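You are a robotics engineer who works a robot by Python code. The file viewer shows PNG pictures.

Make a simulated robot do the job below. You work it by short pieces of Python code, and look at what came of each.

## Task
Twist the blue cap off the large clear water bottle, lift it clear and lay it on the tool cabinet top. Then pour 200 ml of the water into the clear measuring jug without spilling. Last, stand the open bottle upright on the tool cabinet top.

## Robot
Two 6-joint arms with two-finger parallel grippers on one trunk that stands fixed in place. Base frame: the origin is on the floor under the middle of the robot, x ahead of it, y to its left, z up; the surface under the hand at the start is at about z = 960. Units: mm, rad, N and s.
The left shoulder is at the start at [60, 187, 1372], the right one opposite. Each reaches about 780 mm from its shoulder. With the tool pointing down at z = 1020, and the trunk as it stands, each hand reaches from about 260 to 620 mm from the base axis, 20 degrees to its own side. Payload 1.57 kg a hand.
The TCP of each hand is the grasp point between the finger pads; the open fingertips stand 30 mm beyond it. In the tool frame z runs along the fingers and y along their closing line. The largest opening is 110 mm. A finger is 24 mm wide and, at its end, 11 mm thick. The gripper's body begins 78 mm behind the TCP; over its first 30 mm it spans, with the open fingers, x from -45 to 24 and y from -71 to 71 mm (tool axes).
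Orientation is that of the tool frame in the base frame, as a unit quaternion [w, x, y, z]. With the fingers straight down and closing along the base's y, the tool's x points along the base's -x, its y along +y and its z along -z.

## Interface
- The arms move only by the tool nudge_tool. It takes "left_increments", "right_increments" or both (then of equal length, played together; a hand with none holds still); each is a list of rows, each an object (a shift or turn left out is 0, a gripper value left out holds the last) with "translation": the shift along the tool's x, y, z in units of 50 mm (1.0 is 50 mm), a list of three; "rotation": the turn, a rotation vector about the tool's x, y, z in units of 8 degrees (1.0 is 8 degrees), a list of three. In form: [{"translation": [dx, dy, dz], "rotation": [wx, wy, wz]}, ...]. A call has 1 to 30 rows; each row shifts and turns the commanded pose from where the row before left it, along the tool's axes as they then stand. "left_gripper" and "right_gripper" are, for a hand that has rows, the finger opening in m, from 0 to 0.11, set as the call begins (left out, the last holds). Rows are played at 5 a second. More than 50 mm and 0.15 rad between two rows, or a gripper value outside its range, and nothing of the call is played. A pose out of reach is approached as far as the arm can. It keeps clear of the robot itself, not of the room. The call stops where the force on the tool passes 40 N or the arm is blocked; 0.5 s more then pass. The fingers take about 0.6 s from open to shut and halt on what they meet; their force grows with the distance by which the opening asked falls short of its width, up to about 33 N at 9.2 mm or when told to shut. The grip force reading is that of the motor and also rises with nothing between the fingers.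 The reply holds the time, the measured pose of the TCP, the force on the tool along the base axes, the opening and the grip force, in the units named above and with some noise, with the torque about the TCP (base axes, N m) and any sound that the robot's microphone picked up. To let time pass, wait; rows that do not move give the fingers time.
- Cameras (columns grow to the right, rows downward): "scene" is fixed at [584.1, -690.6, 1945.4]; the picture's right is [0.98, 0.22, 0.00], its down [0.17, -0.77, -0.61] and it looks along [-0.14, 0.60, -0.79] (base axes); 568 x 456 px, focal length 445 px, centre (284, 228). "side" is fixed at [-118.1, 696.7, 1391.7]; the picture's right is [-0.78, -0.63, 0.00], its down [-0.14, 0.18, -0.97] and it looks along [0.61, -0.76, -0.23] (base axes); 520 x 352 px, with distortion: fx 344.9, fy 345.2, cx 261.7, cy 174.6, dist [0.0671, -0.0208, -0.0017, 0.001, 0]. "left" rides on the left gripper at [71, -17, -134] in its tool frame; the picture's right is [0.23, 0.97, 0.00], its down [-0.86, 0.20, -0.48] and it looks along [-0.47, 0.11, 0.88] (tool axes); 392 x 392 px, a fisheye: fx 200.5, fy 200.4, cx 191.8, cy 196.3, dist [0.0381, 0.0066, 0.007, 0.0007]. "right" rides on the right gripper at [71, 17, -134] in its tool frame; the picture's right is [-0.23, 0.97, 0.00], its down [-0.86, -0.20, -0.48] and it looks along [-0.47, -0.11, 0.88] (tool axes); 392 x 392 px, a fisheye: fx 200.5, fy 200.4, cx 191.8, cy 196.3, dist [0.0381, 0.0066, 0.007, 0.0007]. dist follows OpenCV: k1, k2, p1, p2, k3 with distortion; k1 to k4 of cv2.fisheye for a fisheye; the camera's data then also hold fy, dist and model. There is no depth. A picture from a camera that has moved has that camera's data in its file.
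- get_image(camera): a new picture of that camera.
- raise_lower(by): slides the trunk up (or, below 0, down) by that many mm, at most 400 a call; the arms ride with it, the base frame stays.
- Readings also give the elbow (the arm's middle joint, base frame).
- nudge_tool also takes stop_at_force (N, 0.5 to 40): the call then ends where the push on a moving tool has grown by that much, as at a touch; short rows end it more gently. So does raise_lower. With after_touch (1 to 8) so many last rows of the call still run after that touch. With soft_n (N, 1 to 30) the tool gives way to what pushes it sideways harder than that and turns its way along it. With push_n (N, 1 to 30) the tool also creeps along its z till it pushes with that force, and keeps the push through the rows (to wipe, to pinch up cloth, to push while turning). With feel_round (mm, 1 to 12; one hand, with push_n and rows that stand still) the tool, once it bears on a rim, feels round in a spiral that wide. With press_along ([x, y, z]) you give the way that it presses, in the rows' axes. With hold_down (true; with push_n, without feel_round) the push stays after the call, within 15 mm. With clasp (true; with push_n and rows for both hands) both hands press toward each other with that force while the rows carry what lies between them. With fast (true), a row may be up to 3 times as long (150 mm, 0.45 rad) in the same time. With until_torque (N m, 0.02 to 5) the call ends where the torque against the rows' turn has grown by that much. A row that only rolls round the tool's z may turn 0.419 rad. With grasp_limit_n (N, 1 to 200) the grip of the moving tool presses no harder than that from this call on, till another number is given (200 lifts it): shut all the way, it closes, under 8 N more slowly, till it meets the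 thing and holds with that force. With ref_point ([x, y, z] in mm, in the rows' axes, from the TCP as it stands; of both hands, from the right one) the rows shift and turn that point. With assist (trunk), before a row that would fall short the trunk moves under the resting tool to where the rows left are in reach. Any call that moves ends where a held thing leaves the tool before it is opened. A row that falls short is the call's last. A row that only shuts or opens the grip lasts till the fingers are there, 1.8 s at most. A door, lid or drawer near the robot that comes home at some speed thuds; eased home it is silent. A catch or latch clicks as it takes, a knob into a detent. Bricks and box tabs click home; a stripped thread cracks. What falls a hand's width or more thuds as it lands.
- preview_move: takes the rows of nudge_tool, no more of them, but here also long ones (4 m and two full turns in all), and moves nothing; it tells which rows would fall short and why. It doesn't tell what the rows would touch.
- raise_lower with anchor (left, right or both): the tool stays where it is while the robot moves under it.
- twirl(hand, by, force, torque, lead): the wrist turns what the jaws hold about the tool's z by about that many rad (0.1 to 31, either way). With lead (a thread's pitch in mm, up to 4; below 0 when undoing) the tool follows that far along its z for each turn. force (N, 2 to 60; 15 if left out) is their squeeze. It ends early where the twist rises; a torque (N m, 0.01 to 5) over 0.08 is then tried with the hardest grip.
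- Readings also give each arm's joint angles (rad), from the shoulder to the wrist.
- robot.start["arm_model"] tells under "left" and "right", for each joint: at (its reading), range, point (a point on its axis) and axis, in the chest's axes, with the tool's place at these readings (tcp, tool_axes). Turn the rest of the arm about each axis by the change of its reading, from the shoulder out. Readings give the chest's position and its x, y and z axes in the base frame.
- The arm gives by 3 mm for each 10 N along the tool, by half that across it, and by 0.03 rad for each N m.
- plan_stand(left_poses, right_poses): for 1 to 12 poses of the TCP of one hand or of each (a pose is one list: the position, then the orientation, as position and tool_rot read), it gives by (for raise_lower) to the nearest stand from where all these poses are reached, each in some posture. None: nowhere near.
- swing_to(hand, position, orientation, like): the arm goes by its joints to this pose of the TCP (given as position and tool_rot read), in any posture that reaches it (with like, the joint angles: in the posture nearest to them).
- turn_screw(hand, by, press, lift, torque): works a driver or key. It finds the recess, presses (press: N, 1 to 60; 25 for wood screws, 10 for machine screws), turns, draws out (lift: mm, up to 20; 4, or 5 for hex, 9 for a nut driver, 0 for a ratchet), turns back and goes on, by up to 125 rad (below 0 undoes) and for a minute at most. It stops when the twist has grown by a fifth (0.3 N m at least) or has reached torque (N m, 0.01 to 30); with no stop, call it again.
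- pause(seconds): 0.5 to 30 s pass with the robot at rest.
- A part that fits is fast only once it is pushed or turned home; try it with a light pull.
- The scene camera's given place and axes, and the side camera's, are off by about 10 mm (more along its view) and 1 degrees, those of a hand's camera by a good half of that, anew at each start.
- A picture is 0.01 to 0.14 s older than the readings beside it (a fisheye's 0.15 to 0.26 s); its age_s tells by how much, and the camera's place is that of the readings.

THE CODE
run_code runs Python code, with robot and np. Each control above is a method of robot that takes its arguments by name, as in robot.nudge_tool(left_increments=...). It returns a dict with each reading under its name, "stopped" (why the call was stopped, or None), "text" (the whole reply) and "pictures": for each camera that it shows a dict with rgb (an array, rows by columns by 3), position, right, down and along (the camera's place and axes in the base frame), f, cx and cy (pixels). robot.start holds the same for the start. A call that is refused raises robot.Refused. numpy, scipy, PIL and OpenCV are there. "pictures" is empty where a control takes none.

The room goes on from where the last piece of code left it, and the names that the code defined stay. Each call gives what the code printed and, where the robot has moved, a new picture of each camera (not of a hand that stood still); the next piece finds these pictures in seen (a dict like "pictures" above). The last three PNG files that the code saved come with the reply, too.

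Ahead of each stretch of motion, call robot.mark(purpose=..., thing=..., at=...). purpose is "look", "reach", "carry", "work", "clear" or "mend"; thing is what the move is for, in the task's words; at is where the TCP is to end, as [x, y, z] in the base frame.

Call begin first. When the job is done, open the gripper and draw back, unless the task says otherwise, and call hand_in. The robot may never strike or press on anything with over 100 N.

Request:
begin()

```text
The code runs in /workdir/runs/start0.
time: 0.0
left_position: [311.6, 146.7, 1442.2]
left_tool_rot: [0.0, 0.0, 1.0, 0.001]
left_force: [0.4, 1.0, -0.8]
left_ft_torque: [0.01, 0.03, -0.02]
left_grip_width: 110.0
left_finger_force: 0.0
left_joint angles: [-0.164, -0.108, 0.0, 1.709, 0.0, 1.541, 0.166]
left_elbow: [63.1, 185.9, 1658.3]
right_position: [326.2, -110.1, 1446.5]
right_tool_rot: [0.0, 0.0, 1.0, 0.0]
right_force: [0.9, 0.1, 0.1]
right_ft_torque: [0.01, -0.02, -0.02]
right_grip_width: 110.0
right_finger_force: 0.0
right_joint angles: [-0.284, -0.03, 0.0, 1.607, 0.0, 1.564, 0.284]
right_elbow: [83.1, -179.7, 1659.2]
trunk travel left (down, up): [-900.0, 90.0]
chest position: [0.4, 0.3, 1370.9]
chest axes: [[1.0, 0.0004, -0.0003], [-0.0004, 1.0, -0.0001], [0.0003, 0.0001, 1.0]]
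at 0 s; pictures: scene, right, left, side
```

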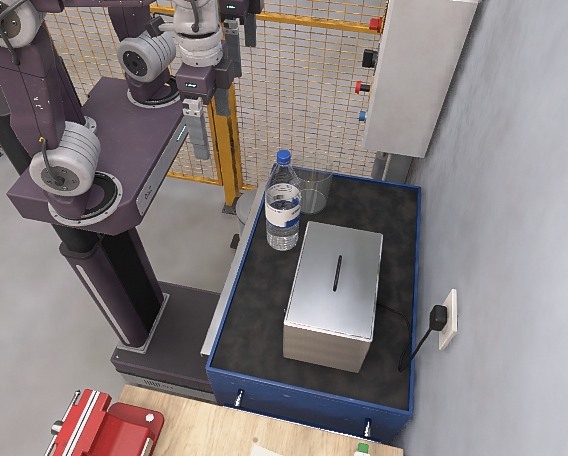

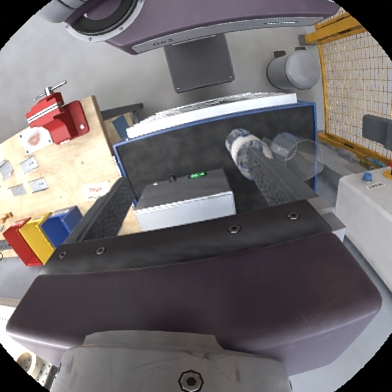

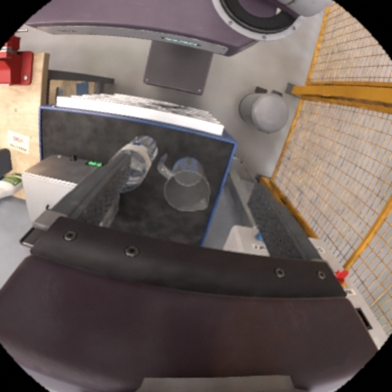

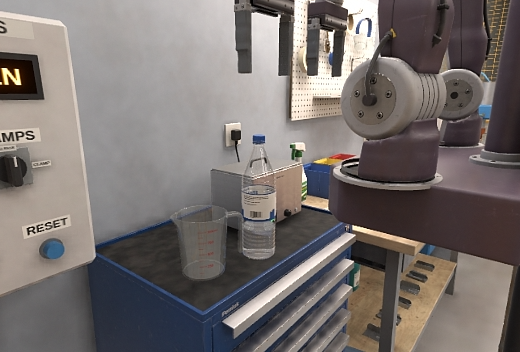

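```python
from PIL import Image
import cv2
S=robot.start
print(S.keys())
for k,v in S['pictures'].items():
    print(k,{a:b for a,b in v.items() if a!='rgb'})
print(S['arm_model'])
def crop(p,box,s,name):
    im=Image.fromarray(p['rgb']).crop(box); im=im.resize((im.width*s,im.height*s),Image.BICUBIC); im.save(name)
crop(S['pictures']['scene'],(230,130,400,300),6,'a.png')
crop(S['pictures']['side'],(150,120,320,300),6,'b.png')
crop(S['pictures']['left'],(90,110,260,260),6,'c.png')
```

```text
dict_keys(['stopped', 'text', 'time', 'left_position', 'left_tool_rot', 'left_force', 'left_ft_torque', 'left_grip_width', 'left_finger_force', 'left_joint angles', 'left_elbow', 'right_position', 'right_tool_rot', 'right_force', 'right_ft_torque', 'right_grip_width', 'right_finger_force', 'right_joint angles', 'right_elbow', 'trunk travel left (down, up)', 'chest position', 'chest axes', 'pictures', 'arm_model'])
scene {'position': array([ 584.1, -690.6, 1945.4]), 'right': array([0.9754, 0.2206, 0.    ]), 'down': array([ 0.1742, -0.7702, -0.6136]), 'along': array([-0.1354,  0.5984, -0.7896]), 'f': 445.0, 'cx': 284.0, 'cy': 228.0, 'age_s': 0.054}
right {'position': array([ 253.3,  -91.2, 1579.4]), 'right': array([ 2.261e-01,  9.741e-01, -1.000e-04]), 'down': array([ 0.8557, -0.1985,  0.4778]), 'along': array([ 0.4653, -0.1081, -0.8784]), 'f': 200.5, 'cx': 191.8, 'cy': 196.3, 'fy': 200.4, 'dist': array([0.0381, 0.0066, 0.007 , 0.0007]), 'model': 'fisheye', 'age_s': 0.175}
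left {'position': array([ 240.7,  129.5, 1574.5]), 'right': array([-2.285e-01,  9.735e-01, -5.000e-04]), 'down': array([0.8554, 0.201 , 0.4774]), 'along': array([ 0.4649,  0.1087, -0.8786]), 'f': 200.5, 'cx': 191.8, 'cy': 196.3, 'fy': 200.4, 'dist': array([0.0381, 0.0066, 0.007 , 0.0007]), 'model': 'fisheye', 'age_s': 0.174}
side {'position': array([-118.1,  696.7, 1391.7]), 'right': array([-0.7798, -0.626 ,  0.    ]), 'down': array([-0.1434,  0.1787, -0.9734]), 'along': array([ 0.6093, -0.7591, -0.2291]), 'f': 344.9, 'cx': 261.7, 'cy': 174.6, 'fy': 345.2, 'dist': array([ 0.0671, -0.0208, -0.0017,  0.001 ,  0.    ]), 'model': 'radial', 'age_s': 0.107}
{'left': {'at': [-0.16458, -0.10751, 0.0, 1.7078, 0.0, 1.5413, 0.16528], 'range': [[-2.25147, 2.25147], [-0.31416, 2.70526], [0.0, 0.0], [0.03491, 2.56563], [-2.86234, 2.86234], [-0.95993, 2.00713], [-3.00197, 3.00197]], 'point': [[59.7, 187.3, -99.6], [59.6, 187.2, 0.4], [50.5, 188.7, 85.6], [62.1, 186.8, 288.0], [142.3, 173.5, 319.0], [310.8, 145.5, 314.0], [310.9, 145.5, 244.0]], 'axis': [[-0.0003, -0.0001, 1.0], [0.1639, 0.9865, 0.0001], [0.0, 0.0, 0.0], [0.1639, 0.9865, 0.0001], [-0.9861, 0.1638, 0.0293], [0.1639, 0.9865, 0.0001], [-0.0002, 0.0, 1.0]], 'slides': [False, False, False, False, False, False, False], 'tcp': [310.9, 145.5, 71.0], 'tool_axes': [[-1.0, -0.0005, -0.0002], [-0.0005, 1.0, 0.0], [0.0002, 0.0, -1.0]]}, 'right': {'at': [-0.28449, -0.02915, 0.0, 1.60727, -0.00017, 1.56347, 0.28414], 'range': [[-2.25147, 2.25147], [-0.31416, 2.70526], [0.0, 0.0], [0.03491, 2.56563], [-2.86234, 2.86234], [-0.95993, 2.00713], [-3.00197, 3.00197]], 'point': [[59.7, -187.5, -99.7], [59.6, -187.5, 0.3], [57.2, -188.2, 86.0], [83.6, -180.5, 286.9], [161.0, -157.9, 319.7], [325.0, -109.9, 318.5], [325.1, -109.9, 248.5]], 'axis':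 [[0.0003, 0.0001, -1.0], [-0.2806, 0.9598, 0.0], [0.0, 0.0, 0.0], [-0.2806, 0.9598, 0.0], [0.9598, 0.2806, -0.007], [-0.2806, 0.9598, -0.0001], [0.0003, 0.0, -1.0]], 'slides': [False, False, False, False, False, False, False], 'tcp': [325.1, -109.9, 75.5], 'tool_axes': [[-1.0, -0.0003, -0.0003], [-0.0003, 1.0, 0.0], [0.0003, 0.0, -1.0]]}}
at 0 s; pictures: a.png, b.png, c.png
```

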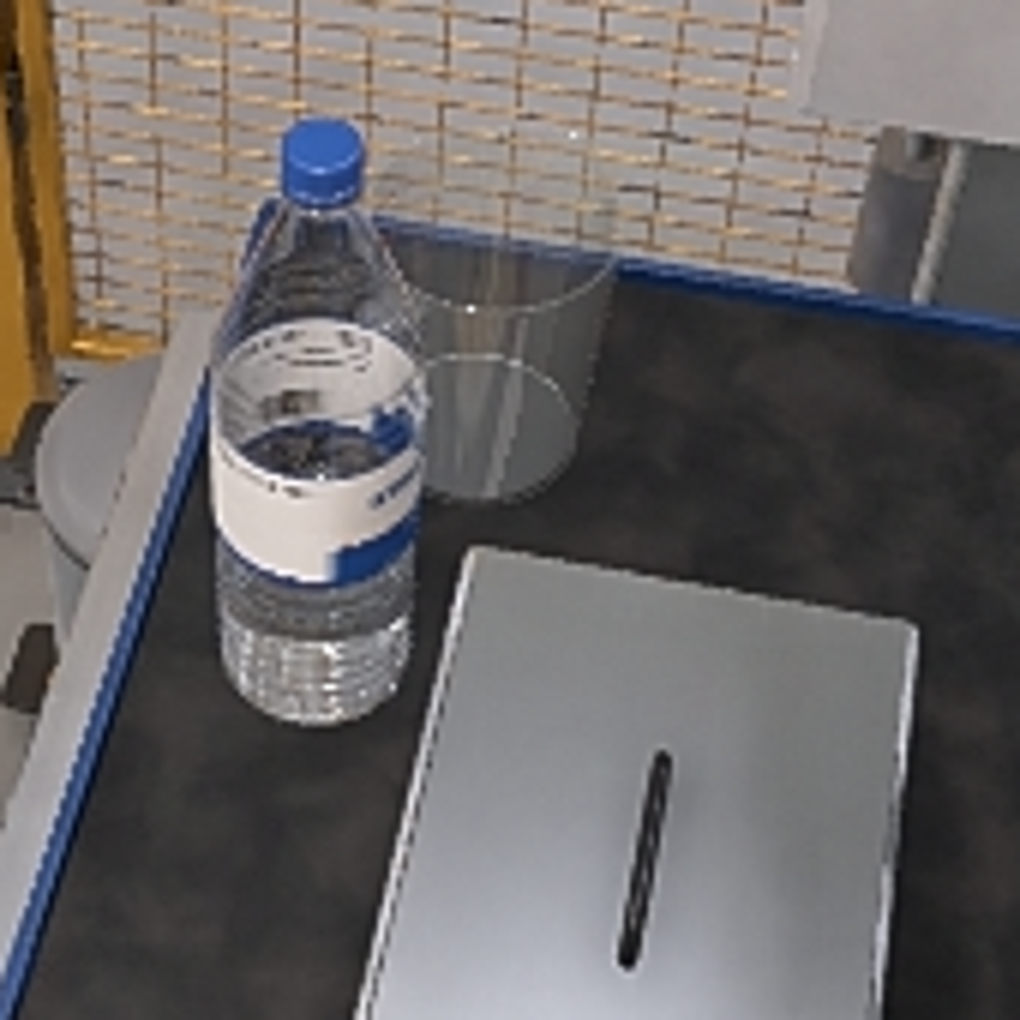

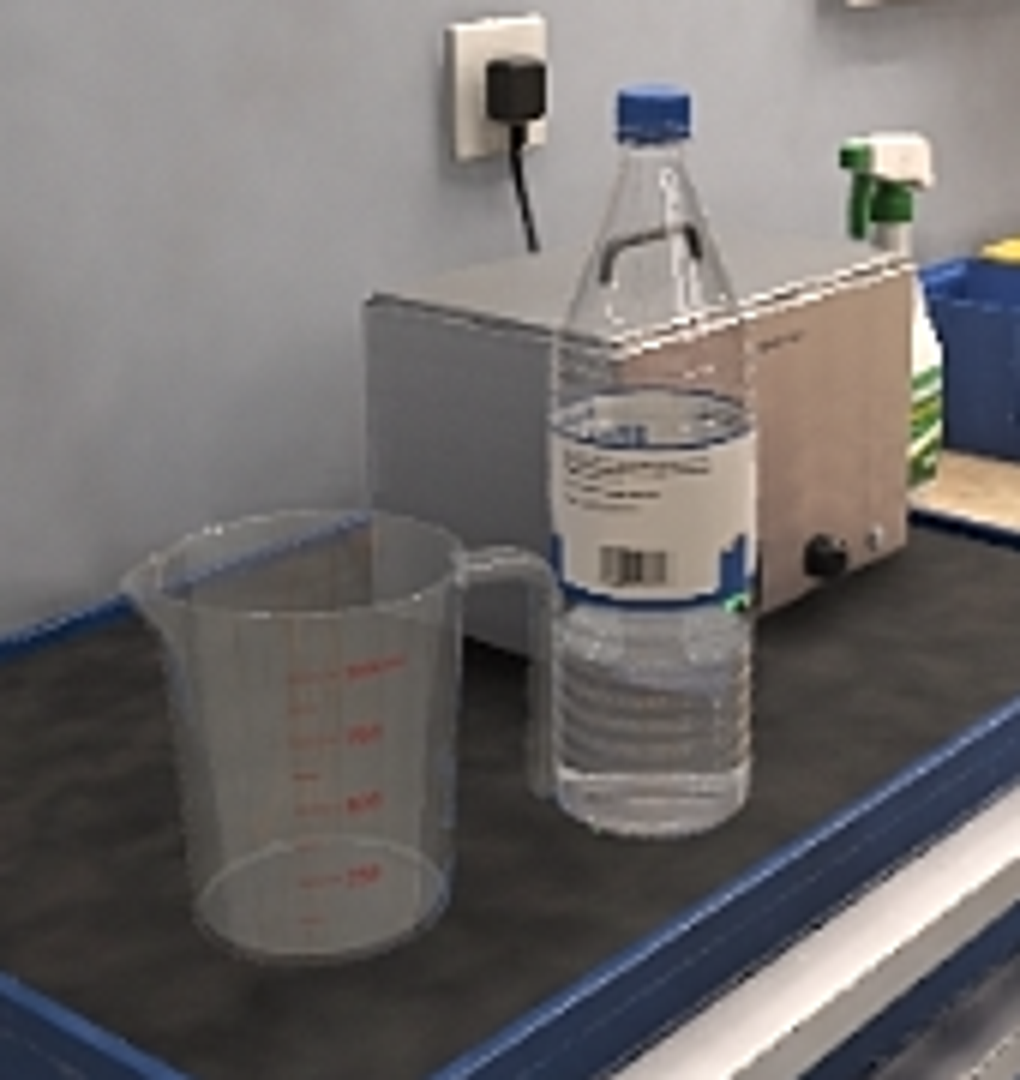

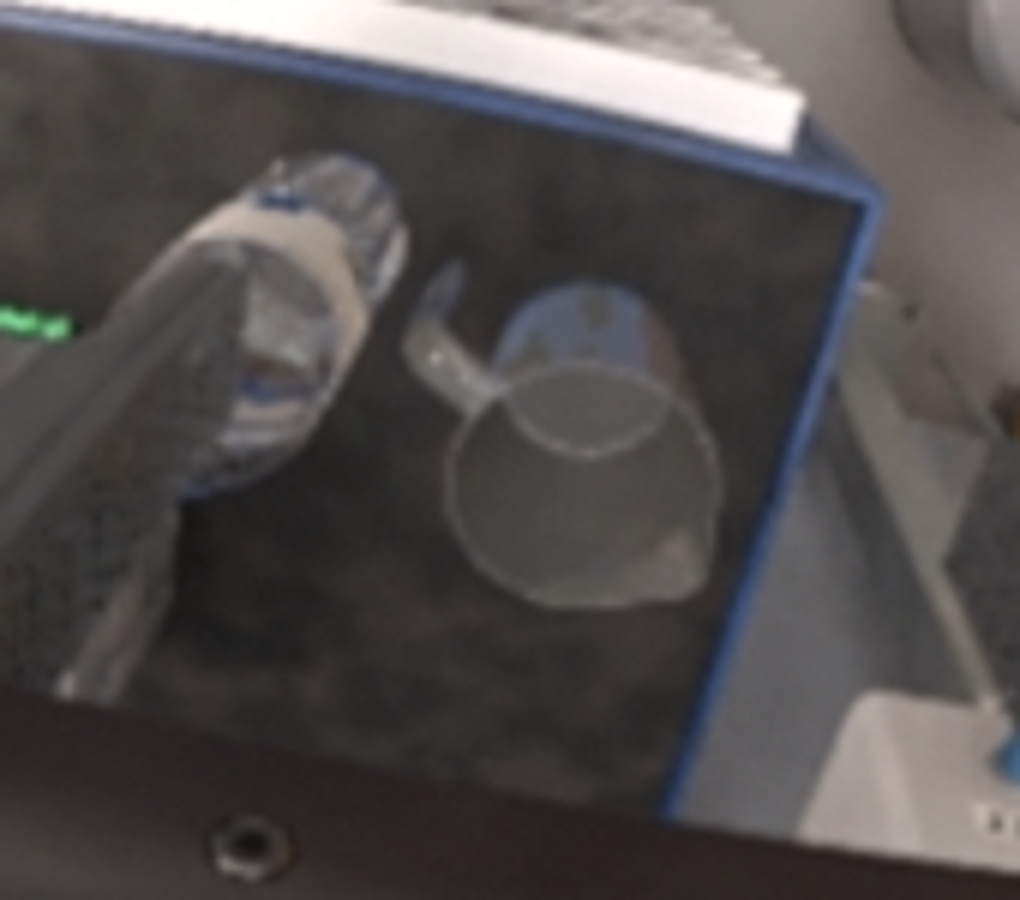

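```python
from scipy.spatial.transform import Rotation as Rot
from scipy.optimize import least_squares
np.set_printoptions(precision=3,suppress=True,linewidth=150)
def Kof(p): return np.array([[p['f'],0,p['cx']],[0,p.get('fy',p['f']),p['cy']],[0,0,1.]])
def Rof(p): return np.array([p['right'],p['down'],p['along']],float)
def ray(p,uv):
    uv=np.array(uv,float).reshape(1,1,2)
    if p.get('model')=='fisheye': n=cv2.fisheye.undistortPoints(uv,Kof(p),np.array(p['dist']))[0,0]
    elif p.get('model')=='radial': n=cv2.undistortPoints(uv,Kof(p),np.array(p['dist']))[0,0]
    else: n=(uv[0,0]-[p['cx'],p['cy']])/p['f']
    d=Rof(p).T@np.array([n[0],n[1],1]); return np.array(p['position'],float),d/np.linalg.norm(d)
def proj(p,X):
    X=np.atleast_2d(np.array(X,float)); c=(X-p['position'])@Rof(p).T
    if p.get('model')=='fisheye':
        r=np.hypot(c[:,0],c[:,1])+1e-9; th=np.arctan2(r,c[:,2]); k=p['dist']
        td=th*(1+k[0]*th**2+k[1]*th**4+k[2]*th**6+k[3]*th**8); x=c[:,0]/r*td; y=c[:,1]/r*td
    else:
        x=c[:,0]/c[:,2]; y=c[:,1]/c[:,2]
        if p.get('model')=='radial':
            k1,k2,p1,p2,k3=p['dist']; r2=x*x+y*y; g=1+k1*r2+k2*r2*r2+k3*r2**3
            x,y=x*g+2*p1*x*y+p2*(r2+2*x*x), y*g+p1*(r2+2*y*y)+2*p2*x*y
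    return np.stack([x*p['f']+p['cx'],y*p.get('fy',p['f'])+p['cy']],1)
def onz(p,uv,z):
    o,d=ray(p,uv); return o+d*(z-o[2])/d[2]
def tri(*obs):
    A=np.zeros((3,3));b=np.zeros(3);rs=[ray(*o) for o in obs]
    for o,d in rs: M=np.eye(3)-np.outer(d,d);A+=M;b+=M@o
    X=np.linalg.solve(A,b); return X,[round(float(np.linalg.norm(np.cross(X-o,d))),1) for o,d in rs]
def avg(cam,n=8):
    ps=[]
    for i in range(n):
        r=robot.get_image(camera=cam); ps.append(r['pictures'][cam])
    p=dict(ps[-1]); p['rgb']=np.mean([q['rgb'].astype(float) for q in ps],0).round().astype(np.uint8); return p
P0={c:avg(c,6) for c in ['scene','side','left','right']}
sc,sd,L,R=[P0[c] for c in ['scene','side','left','right']]
A=lambda u,v:(230+u/6-.5,130+v/6-.5)
B=lambda u,v:(150+u/6-.5,120+v/6-.5)
C=lambda u,v:(90+u/6-.5,110+v/6-.5)
print('cap top',tri((sc,A(323,146)),(sd,B(654,93))))
print('bottle base',tri((sc,A(317,640)),(sd,B(654,795))))
print('jug base',tri((sc,A(487,427)),(sd,B(324,897)),(L,C(586,370))))
print('jug top',tri((sc,A(498,222)),(sd,B(308,562)),(L,C(583,484))))
print('box corners',tri((sc,A(470,548)),(sd,B(615,350))),tri((sc,A(918,625)),(sd,B(368,297))))
print('cab corner',tri((sc,A(268,203)),(sd,(204,317)),(L,C(876,197))))
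crop(sc,(0,0,568,456),2,'a.png');crop(sd,(0,0,520,352),3,'b.png');crop(R,(90,70,350,250),5,'c.png')
```

```text
cap top (array([ 430.084,   14.738, 1285.486]), [8.2, 8.2])
bottle base (array([424.248,  24.17 , 970.955]), [7.0, 7.0])
jug base (array([476.062, 171.997, 966.208]), [7.2, 9.3, 3.1])
jug top (array([ 474.926,  172.12 , 1108.585]), [9.2, 12.0, 2.9])
box corners (array([ 503.6  ,  -47.667, 1150.314]), [9.8, 9.8]) (array([ 674.008,  -45.867, 1151.596]), [10.6, 10.6])
cab corner (array([339.446, 296.284, 967.038]), [10.0, 6.6, 6.7])
at 0 s; pictures: a.png, b.png, c.png
```

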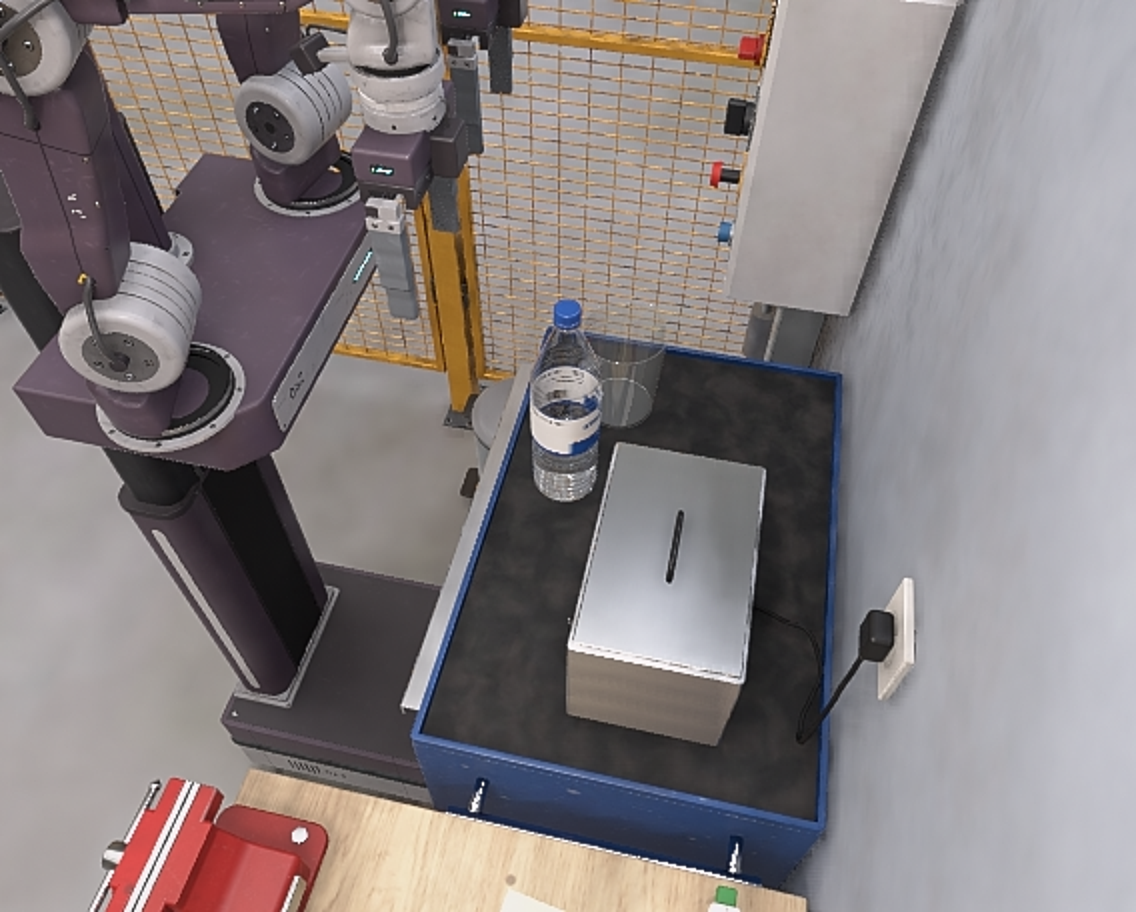

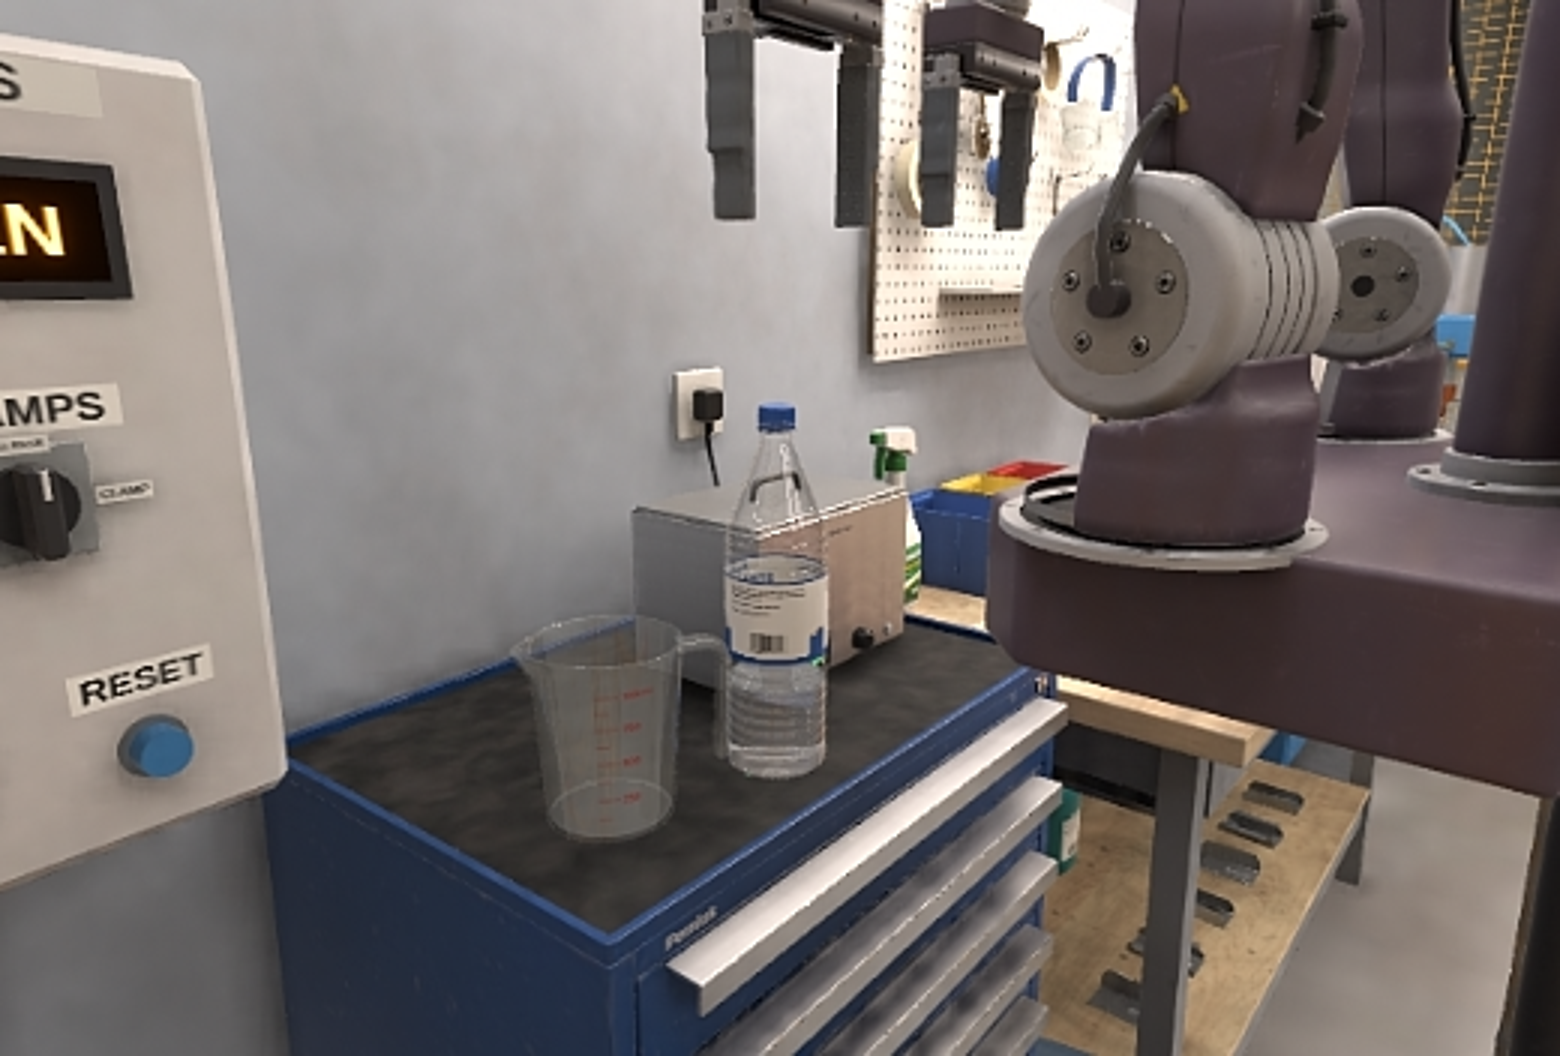

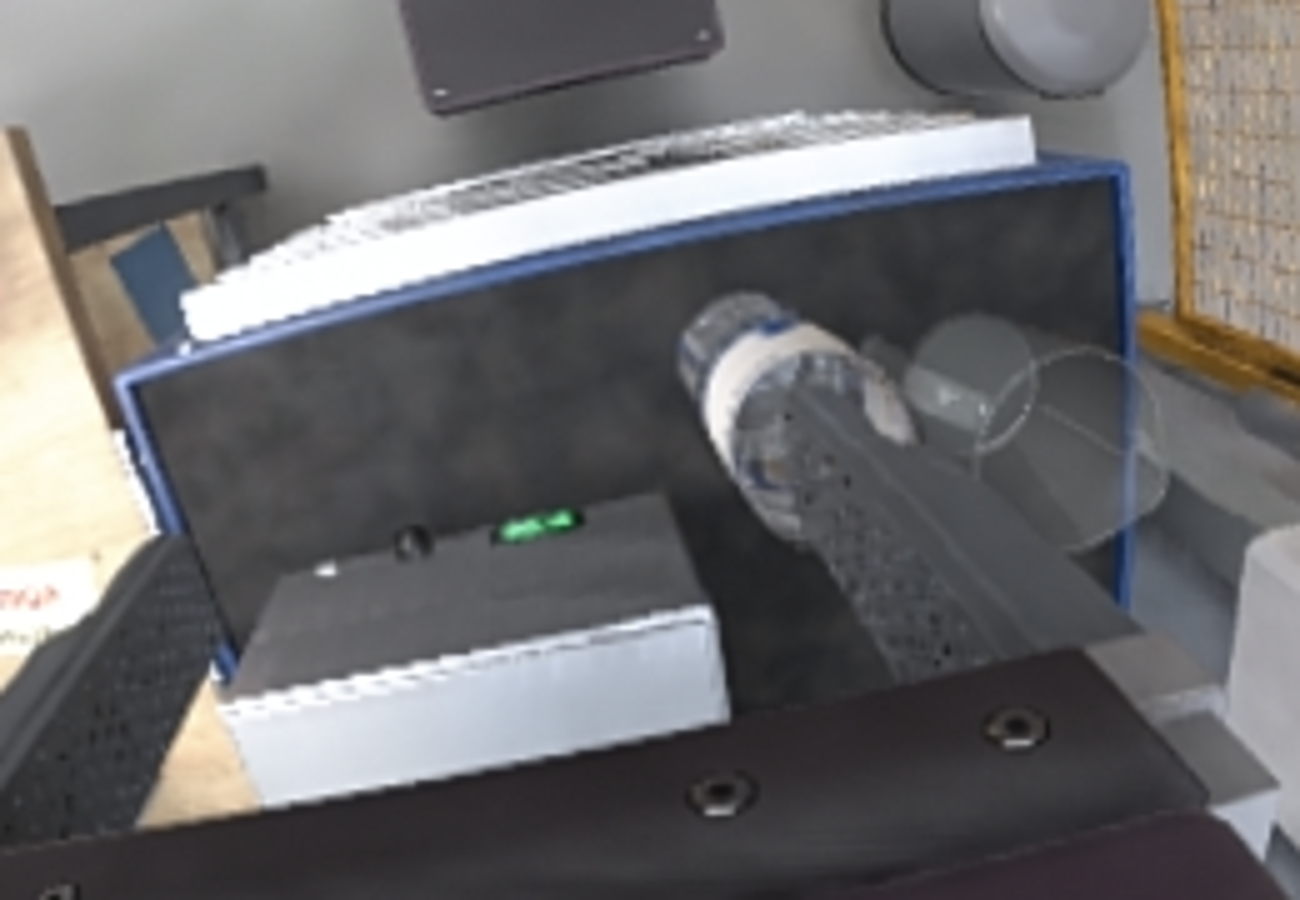

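```python
crop(L,(0,30,300,270),4,'a.png');crop(sc,(170,0,290,170),7,'b.png');crop(sd,(220,0,370,100),8,'c.png')
```

```text
at 0 s; pictures: a.png, b.png, c.png
```

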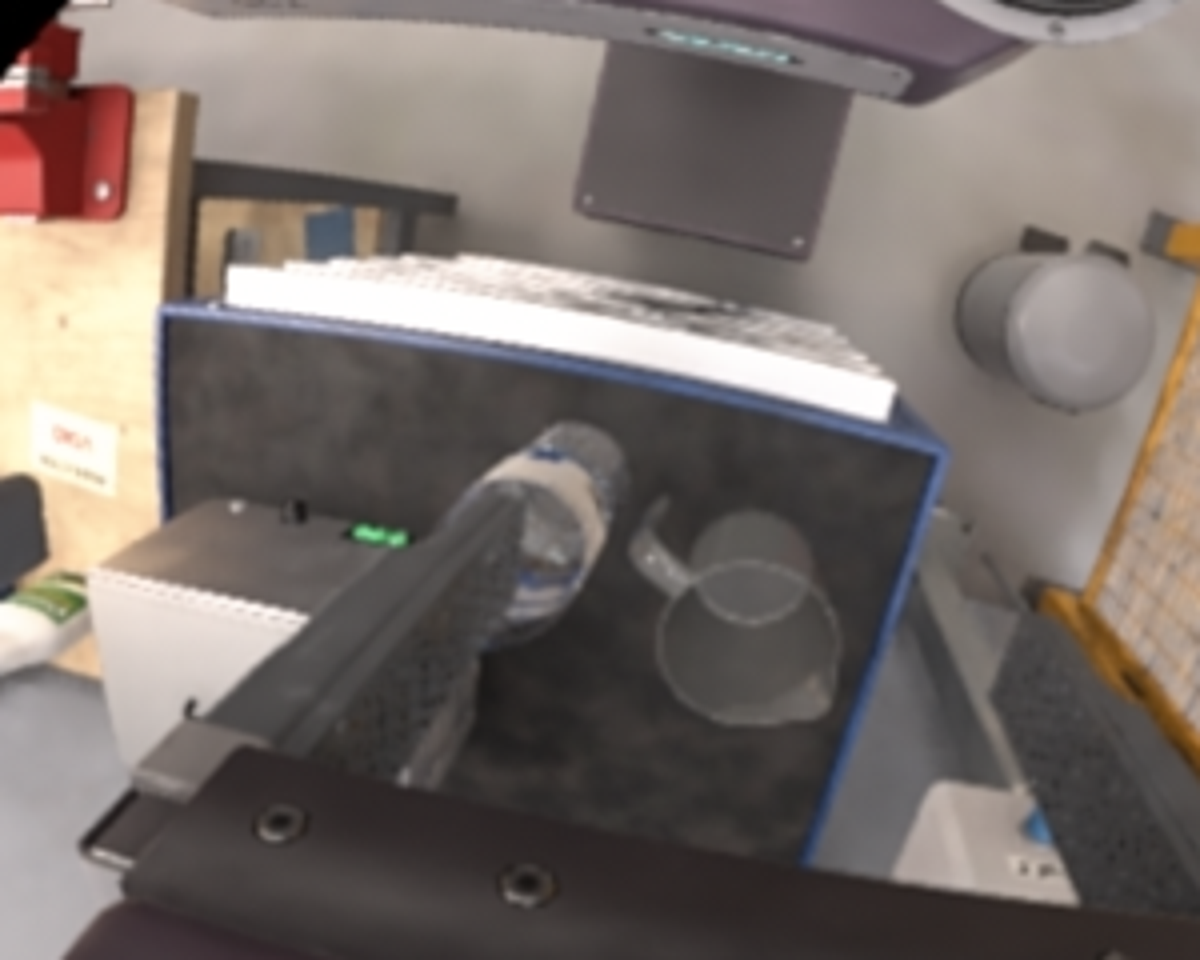

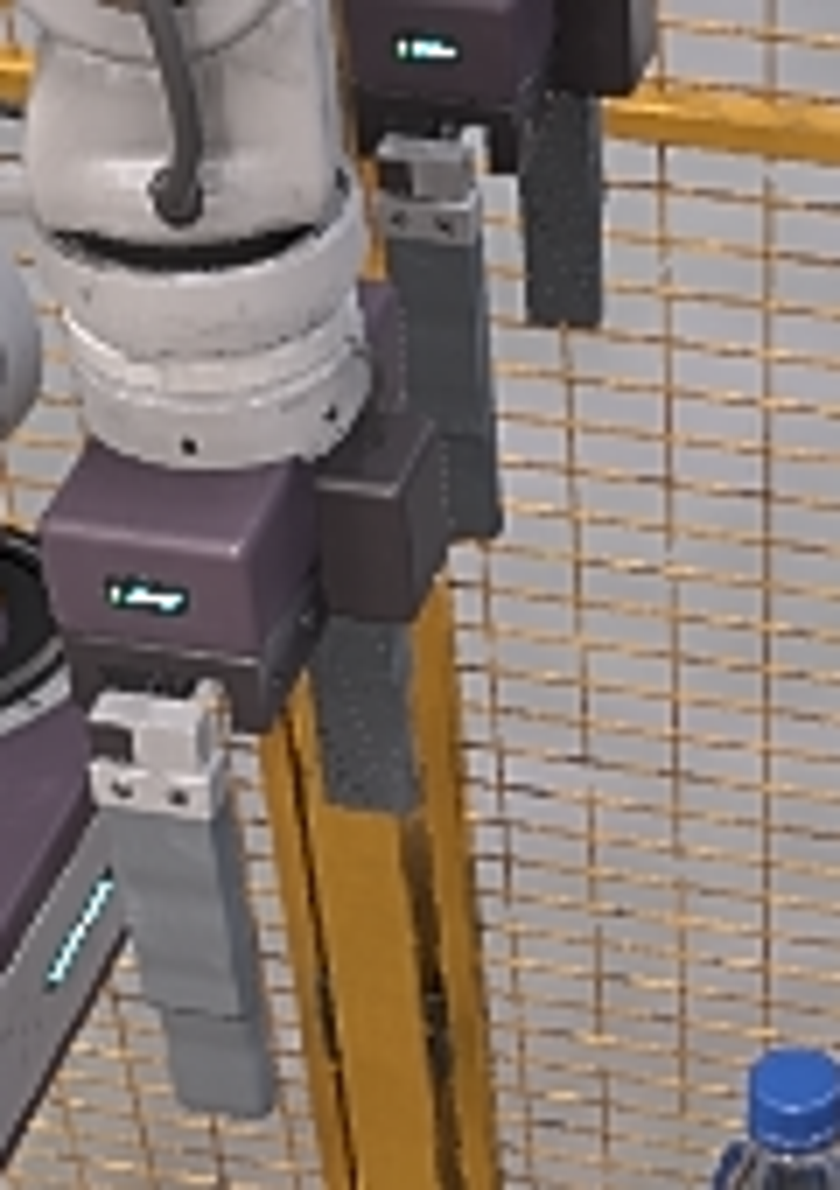

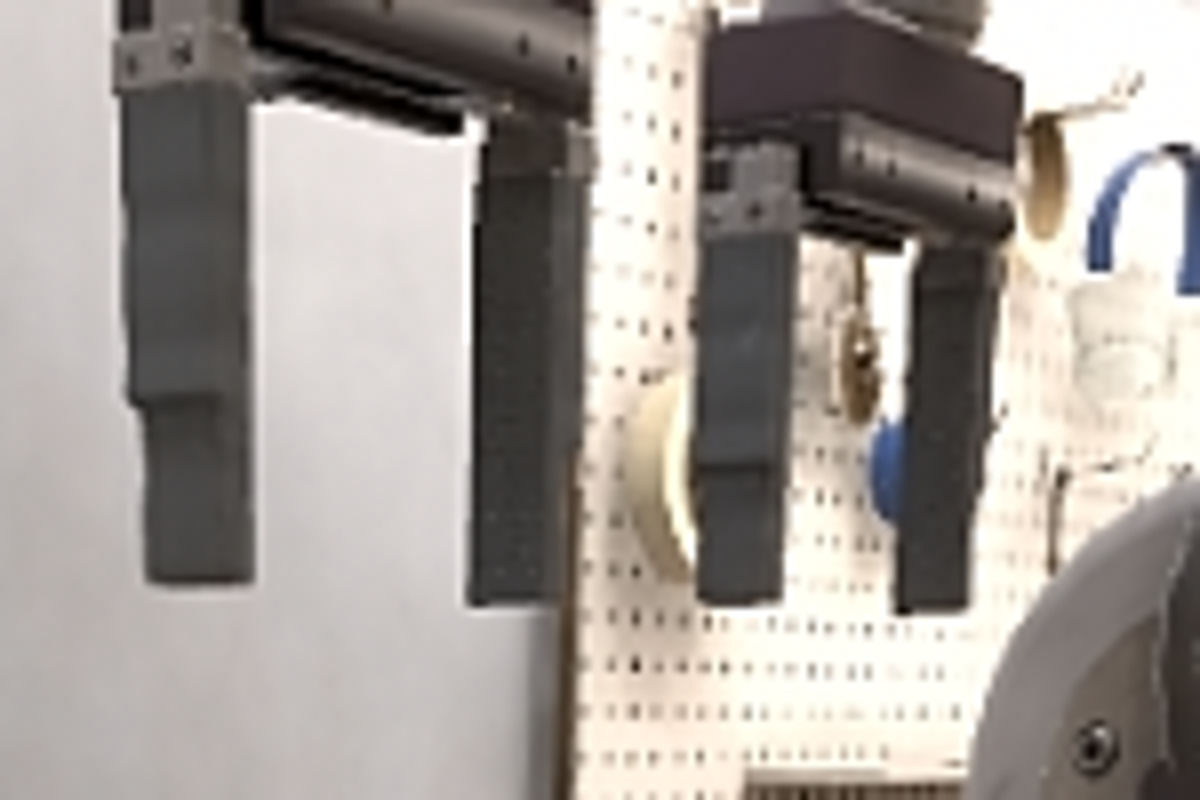

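```python
def q2R(q): return Rot.from_quat([q[1],q[2],q[3],q[0]]).as_matrix()
def R2q(Rm):
    q=Rot.from_matrix(Rm).as_quat(); return [float(q[3]),float(q[0]),float(q[1]),float(q[2])]
def Z(x0,y0,s): return lambda u,v:(x0+u/s-.5,y0+v/s-.5)
s2=Z(0,0,2);d3=Z(0,0,3);r5=Z(90,70,5);l4=Z(0,30,4);s7=Z(170,0,7);d8=Z(220,0,8)
def toolpt(r,h,v): return np.array(r[h+'_position'])+q2R(r[h+'_tool_rot'])@np.array(v,float)
# obs: name -> list of (camname,pic,uv)
OBS={
'cabFL':[('scene',sc,s2(549,327)),('side',sd,d3(612,944)),('left',L,l4(946,451)),('right',R,r5(1130,166))],
'cabFR':[('scene',sc,s2(412,738)),('left',L,l4(159,307)),('right',R,r5(116,381))],
'boxFL':[('scene',sc,s2(617,442)),('side',sd,d3(757,535)),('right',R,r5(712,607))],
'boxFR':[('scene',sc,s2(569,646)),('side',sd,d3(905,488)),('right',R,r5(217,708)),('left',L,l4(90,570))],
'boxBL':[('scene',sc,A(918,625)),('side',sd,B(368,297))],
'jugB':[('scene',sc,A(487,427)),('side',sd,B(324,897)),('left',L,C(586,370)),('right',R,r5(972,383))],
'jugT':[('scene',sc,A(498,222)),('side',sd,B(308,562)),('left',L,C(583,484)),('right',R,r5(1071,450))],
'cap':[('scene',sc,A(323,146)),('side',sd,B(654,93))],
'botB':[('scene',sc,A(317,640)),('side',sd,B(654,795))],
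'hdlL':[('side',sd,d3(668,962)),('left',L,l4(886,421)),('right',R,r5(1035,160))],
'hdlL2':[('side',sd,d3(701,983)),('left',L,l4(896,383)),('right',R,r5(1030,117))],
'screwR':[('scene',sc,s2(234,713)),('left',L,l4(587,200)),('right',R,r5(441,92))],
'knob':[('side',sd,d3(860,639)),('left',L,l4(293,510)),('right',R,r5(412,541))],
'vbolt':[('scene',sc,s2(299,835)),('left',L,l4(102,190))],
'reset':[('scene',sc,s2(722,232)),('side',sd,d3(162,750))],
}
KNOWN=[]
for h,y,uv in [('left',60.5,d8(200,584)),('left',-60.5,d8(516,605)),('right',60.5,d8(740,604)),('right',-60.5,d8(932,611))]:
    KNOWN.append(('side',sd,uv,toolpt(S,h,[0,y,30])))
for h,y,uv in [('left',55,s7(564,326)),('right',55,s7(372,809)),('right',-66,s7(222,1113))]:
    KNOWN.append(('scene',sc,uv,toolpt(S,h,[0,y,30])))
CAMS=['scene','side','left','right']
def corr(p,c):
    q=dict(p); Rm=Rof(p); q['position']=np.array(p['position'])+Rm.T@c[3:]
    R2=Rot.from_rotvec(c[:3]).as_matrix()@Rm; q['right'],q['down'],q['along']=R2; return q
def BA(extra=None,verbose=True):
    names=list(OBS); X0=np.concatenate([np.zeros(24)]+[tri(*[(p,uv) for c,p,uv in OBS[n]])[0] for n in names])
    def res(x,show=False):
        cc={c:x[6*i:6*i+6] for i,c in enumerate(CAMS)}; out=[]
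        pts={n:x[24+3*i:27+3*i] for i,n in enumerate(names)}
        for c in CAMS:
            k=1 if c in('scene','side') else .55
            out+=list(cc[c][:3]/(.012*k))+list(cc[c][3:]/(np.array([7,7,12])*k))
        for n in names:
            for c,p,uv in OBS[n]:
                e=proj(corr(p,cc[c]),pts[n])[0]-uv; out+=list(e/.6)
                if show and np.abs(e).max()>.8: print(n,c,e)
        for c,p,uv,X in KNOWN:
            e=proj(corr(p,cc[c]),X)[0]-uv; out+=list(e/.7)
            if show and np.abs(e).max()>.8: print('known',c,X,e)
        if extra: out+=extra(pts)
        return np.array(out)
    s=least_squares(res,X0,loss='soft_l1',x_scale='jac'); res(s.x,verbose)
    cc={c:s.x[6*i:6*i+6] for i,c in enumerate(CAMS)}; pts={n:s.x[24+3*i:27+3*i] for i,n in enumerate(names)}
    if verbose:
        for c in cc: print(c,np.degrees(cc[c][:3]),cc[c][3:])
        for n in pts: print(n,pts[n])
    return cc,pts
ex=lambda p:[(p['cabFL'][2]-p['cabFR'][2])/1,(p['boxFL'][2]-p['boxFR'][2])/1.5,(p['boxFL'][2]-p['boxBL'][2])/2]+list((p['jugB']-p['jugT'])[:2]/1.5)
CC,PT=BA(ex)
```

```text
cabFL right [-1.129 -0.358]
jugB scene [-1.643  0.153]
screwR scene [86.144  0.109]
screwR left [-1.874 -3.131]
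screwR right [ 0.443 -2.825]
knob left [0.896 0.051]
scene [-0.231 -0.882  0.513] [-6.192  4.853 -7.029]
side [ 0.544 -0.53  -0.036] [-4.265  3.46  19.38 ]
left [-0.104 -0.268  0.385] [ 1.873  2.725 -1.381]
right [-0.088  0.003 -0.118] [ 1.219 12.503 -1.178]
cabFL [342.208 298.721 969.21 ]
cabFR [ 346.031 -377.092  969.199]
boxFL [ 506.108  -45.029 1141.732]
boxFR [ 507.766 -311.454 1141.931]
boxBL [ 678.198  -45.608 1142.426]
jugB [477.971 174.882 962.01 ]
jugT [ 477.928  174.85  1102.977]
cap [ 429.754   20.334 1275.217]
botB [428.437  26.218 963.88 ]
hdlL [338.449 252.449 930.418]
hdlL2 [307.981 252.472 928.784]
screwR [ 186.537 -150.989  406.427]
knob [ 498.152 -213.146  990.855]
vbolt [ 249.368 -492.436  923.295]
reset [ 581.455  448.096 1087.634]
at 0 s; pictures: none, as the robot has not moved
```

```python
OBS['screwR']=OBS['screwR'][1:]
OBS['screwL']=[('left',L,l4(797,242)),('right',R,r5(704,35))]
ex=lambda p:[(p['cabFL'][2]-p['cabFR'][2])/1,(p['boxFL'][2]-p['boxFR'][2])/1.5,(p['boxFL'][2]-p['boxBL'][2])/2,(p['screwL'][1]+p['screwR'][1])/2,(p['screwL'][0]-p['screwR'][0])/2,(p['screwL'][2]-p['screwR'][2])/2,(p['jugB'][2]-962)/4]+list((p['jugB']-p['jugT'])[:2]/1.5)
CC,PT=BA(ex)
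def circ(c,r,ax=(0,0,1),n=72):
    ax=np.array(ax,float);ax/=np.linalg.norm(ax);u=np.cross(ax,[1,0,0] if abs(ax[0])<.9 else [0,1,0]);u/=np.linalg.norm(u);v=np.cross(ax,u)
    t=np.linspace(0,2*np.pi,n+1)[:,None]; return np.array(c)+r*(np.cos(t)*u+np.sin(t)*v)
def over(p,box,s,name,curves,gain=1):
    im=Image.fromarray(p['rgb']).crop(box); im=np.array(im.resize((im.width*s,im.height*s),Image.BICUBIC)); im=np.clip(im*float(gain),0,255).astype(np.uint8)
    for cv in curves:
        uv=(proj(p,cv)-np.array(box[:2])+.5)*s
        for a in uv: cv2.circle(im,(int(a[0]),int(a[1])),1,(0,255,0),-1)
    Image.fromarray(im).save(name); return im
bx,by=429,22
cur=[circ([bx,by,z],r,n=40) for z,r in [(1275,16),(1255,16),(1175,44),(1135,44),(1065,44),(975,44)]]+[circ(PT['jugB'],47,n=40),circ(PT['jugT'],58,n=40)]
over(corr(sc,CC['scene']),(250,140,350,260),9,'a.png',cur);over(corr(sd,CC['side']),(160,125,290,290),7,'b.png',cur);_=over(corr(L,CC['left']),(100,120,230,230),8,'c.png',cur)
```

```text
cabFR right [-0.249 -0.81 ]
jugB scene [-1.085  0.225]
knob left [0.841 0.148]
scene [-0.425 -0.465  0.083] [-1.476  8.306 -4.866]
side [ 0.701 -0.76   0.209] [-6.035  1.239 21.086]
left [-0.039 -0.269  0.215] [ 1.336  0.085 -2.81 ]
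right [ 0.208  0.094 -0.135] [ 0.879  7.349 -3.081]
cabFL [339.412 297.966 970.647]
cabFR [ 341.787 -376.7    970.6  ]
boxFL [ 503.407  -45.541 1141.184]
boxFR [ 504.662 -312.112 1141.638]
boxBL [ 675.064  -47.464 1141.34 ]
jugB [475.325 173.917 962.377]
jugT [ 475.304  173.955 1102.966]
cap [ 428.644   19.724 1274.907]
botB [424.566  25.686 964.748]
hdlL [336.262 251.291 931.257]
hdlL2 [305.9   251.31  929.701]
screwR [ 194.586 -166.183  275.5  ]
knob [ 495.127 -214.046  990.861]
vbolt [ 244.178 -491.368  924.233]
reset [ 578.722  446.28  1087.059]
screwL [194.153 166.196 275.538]
at 0 s; pictures: a.png, b.png, c.png
```

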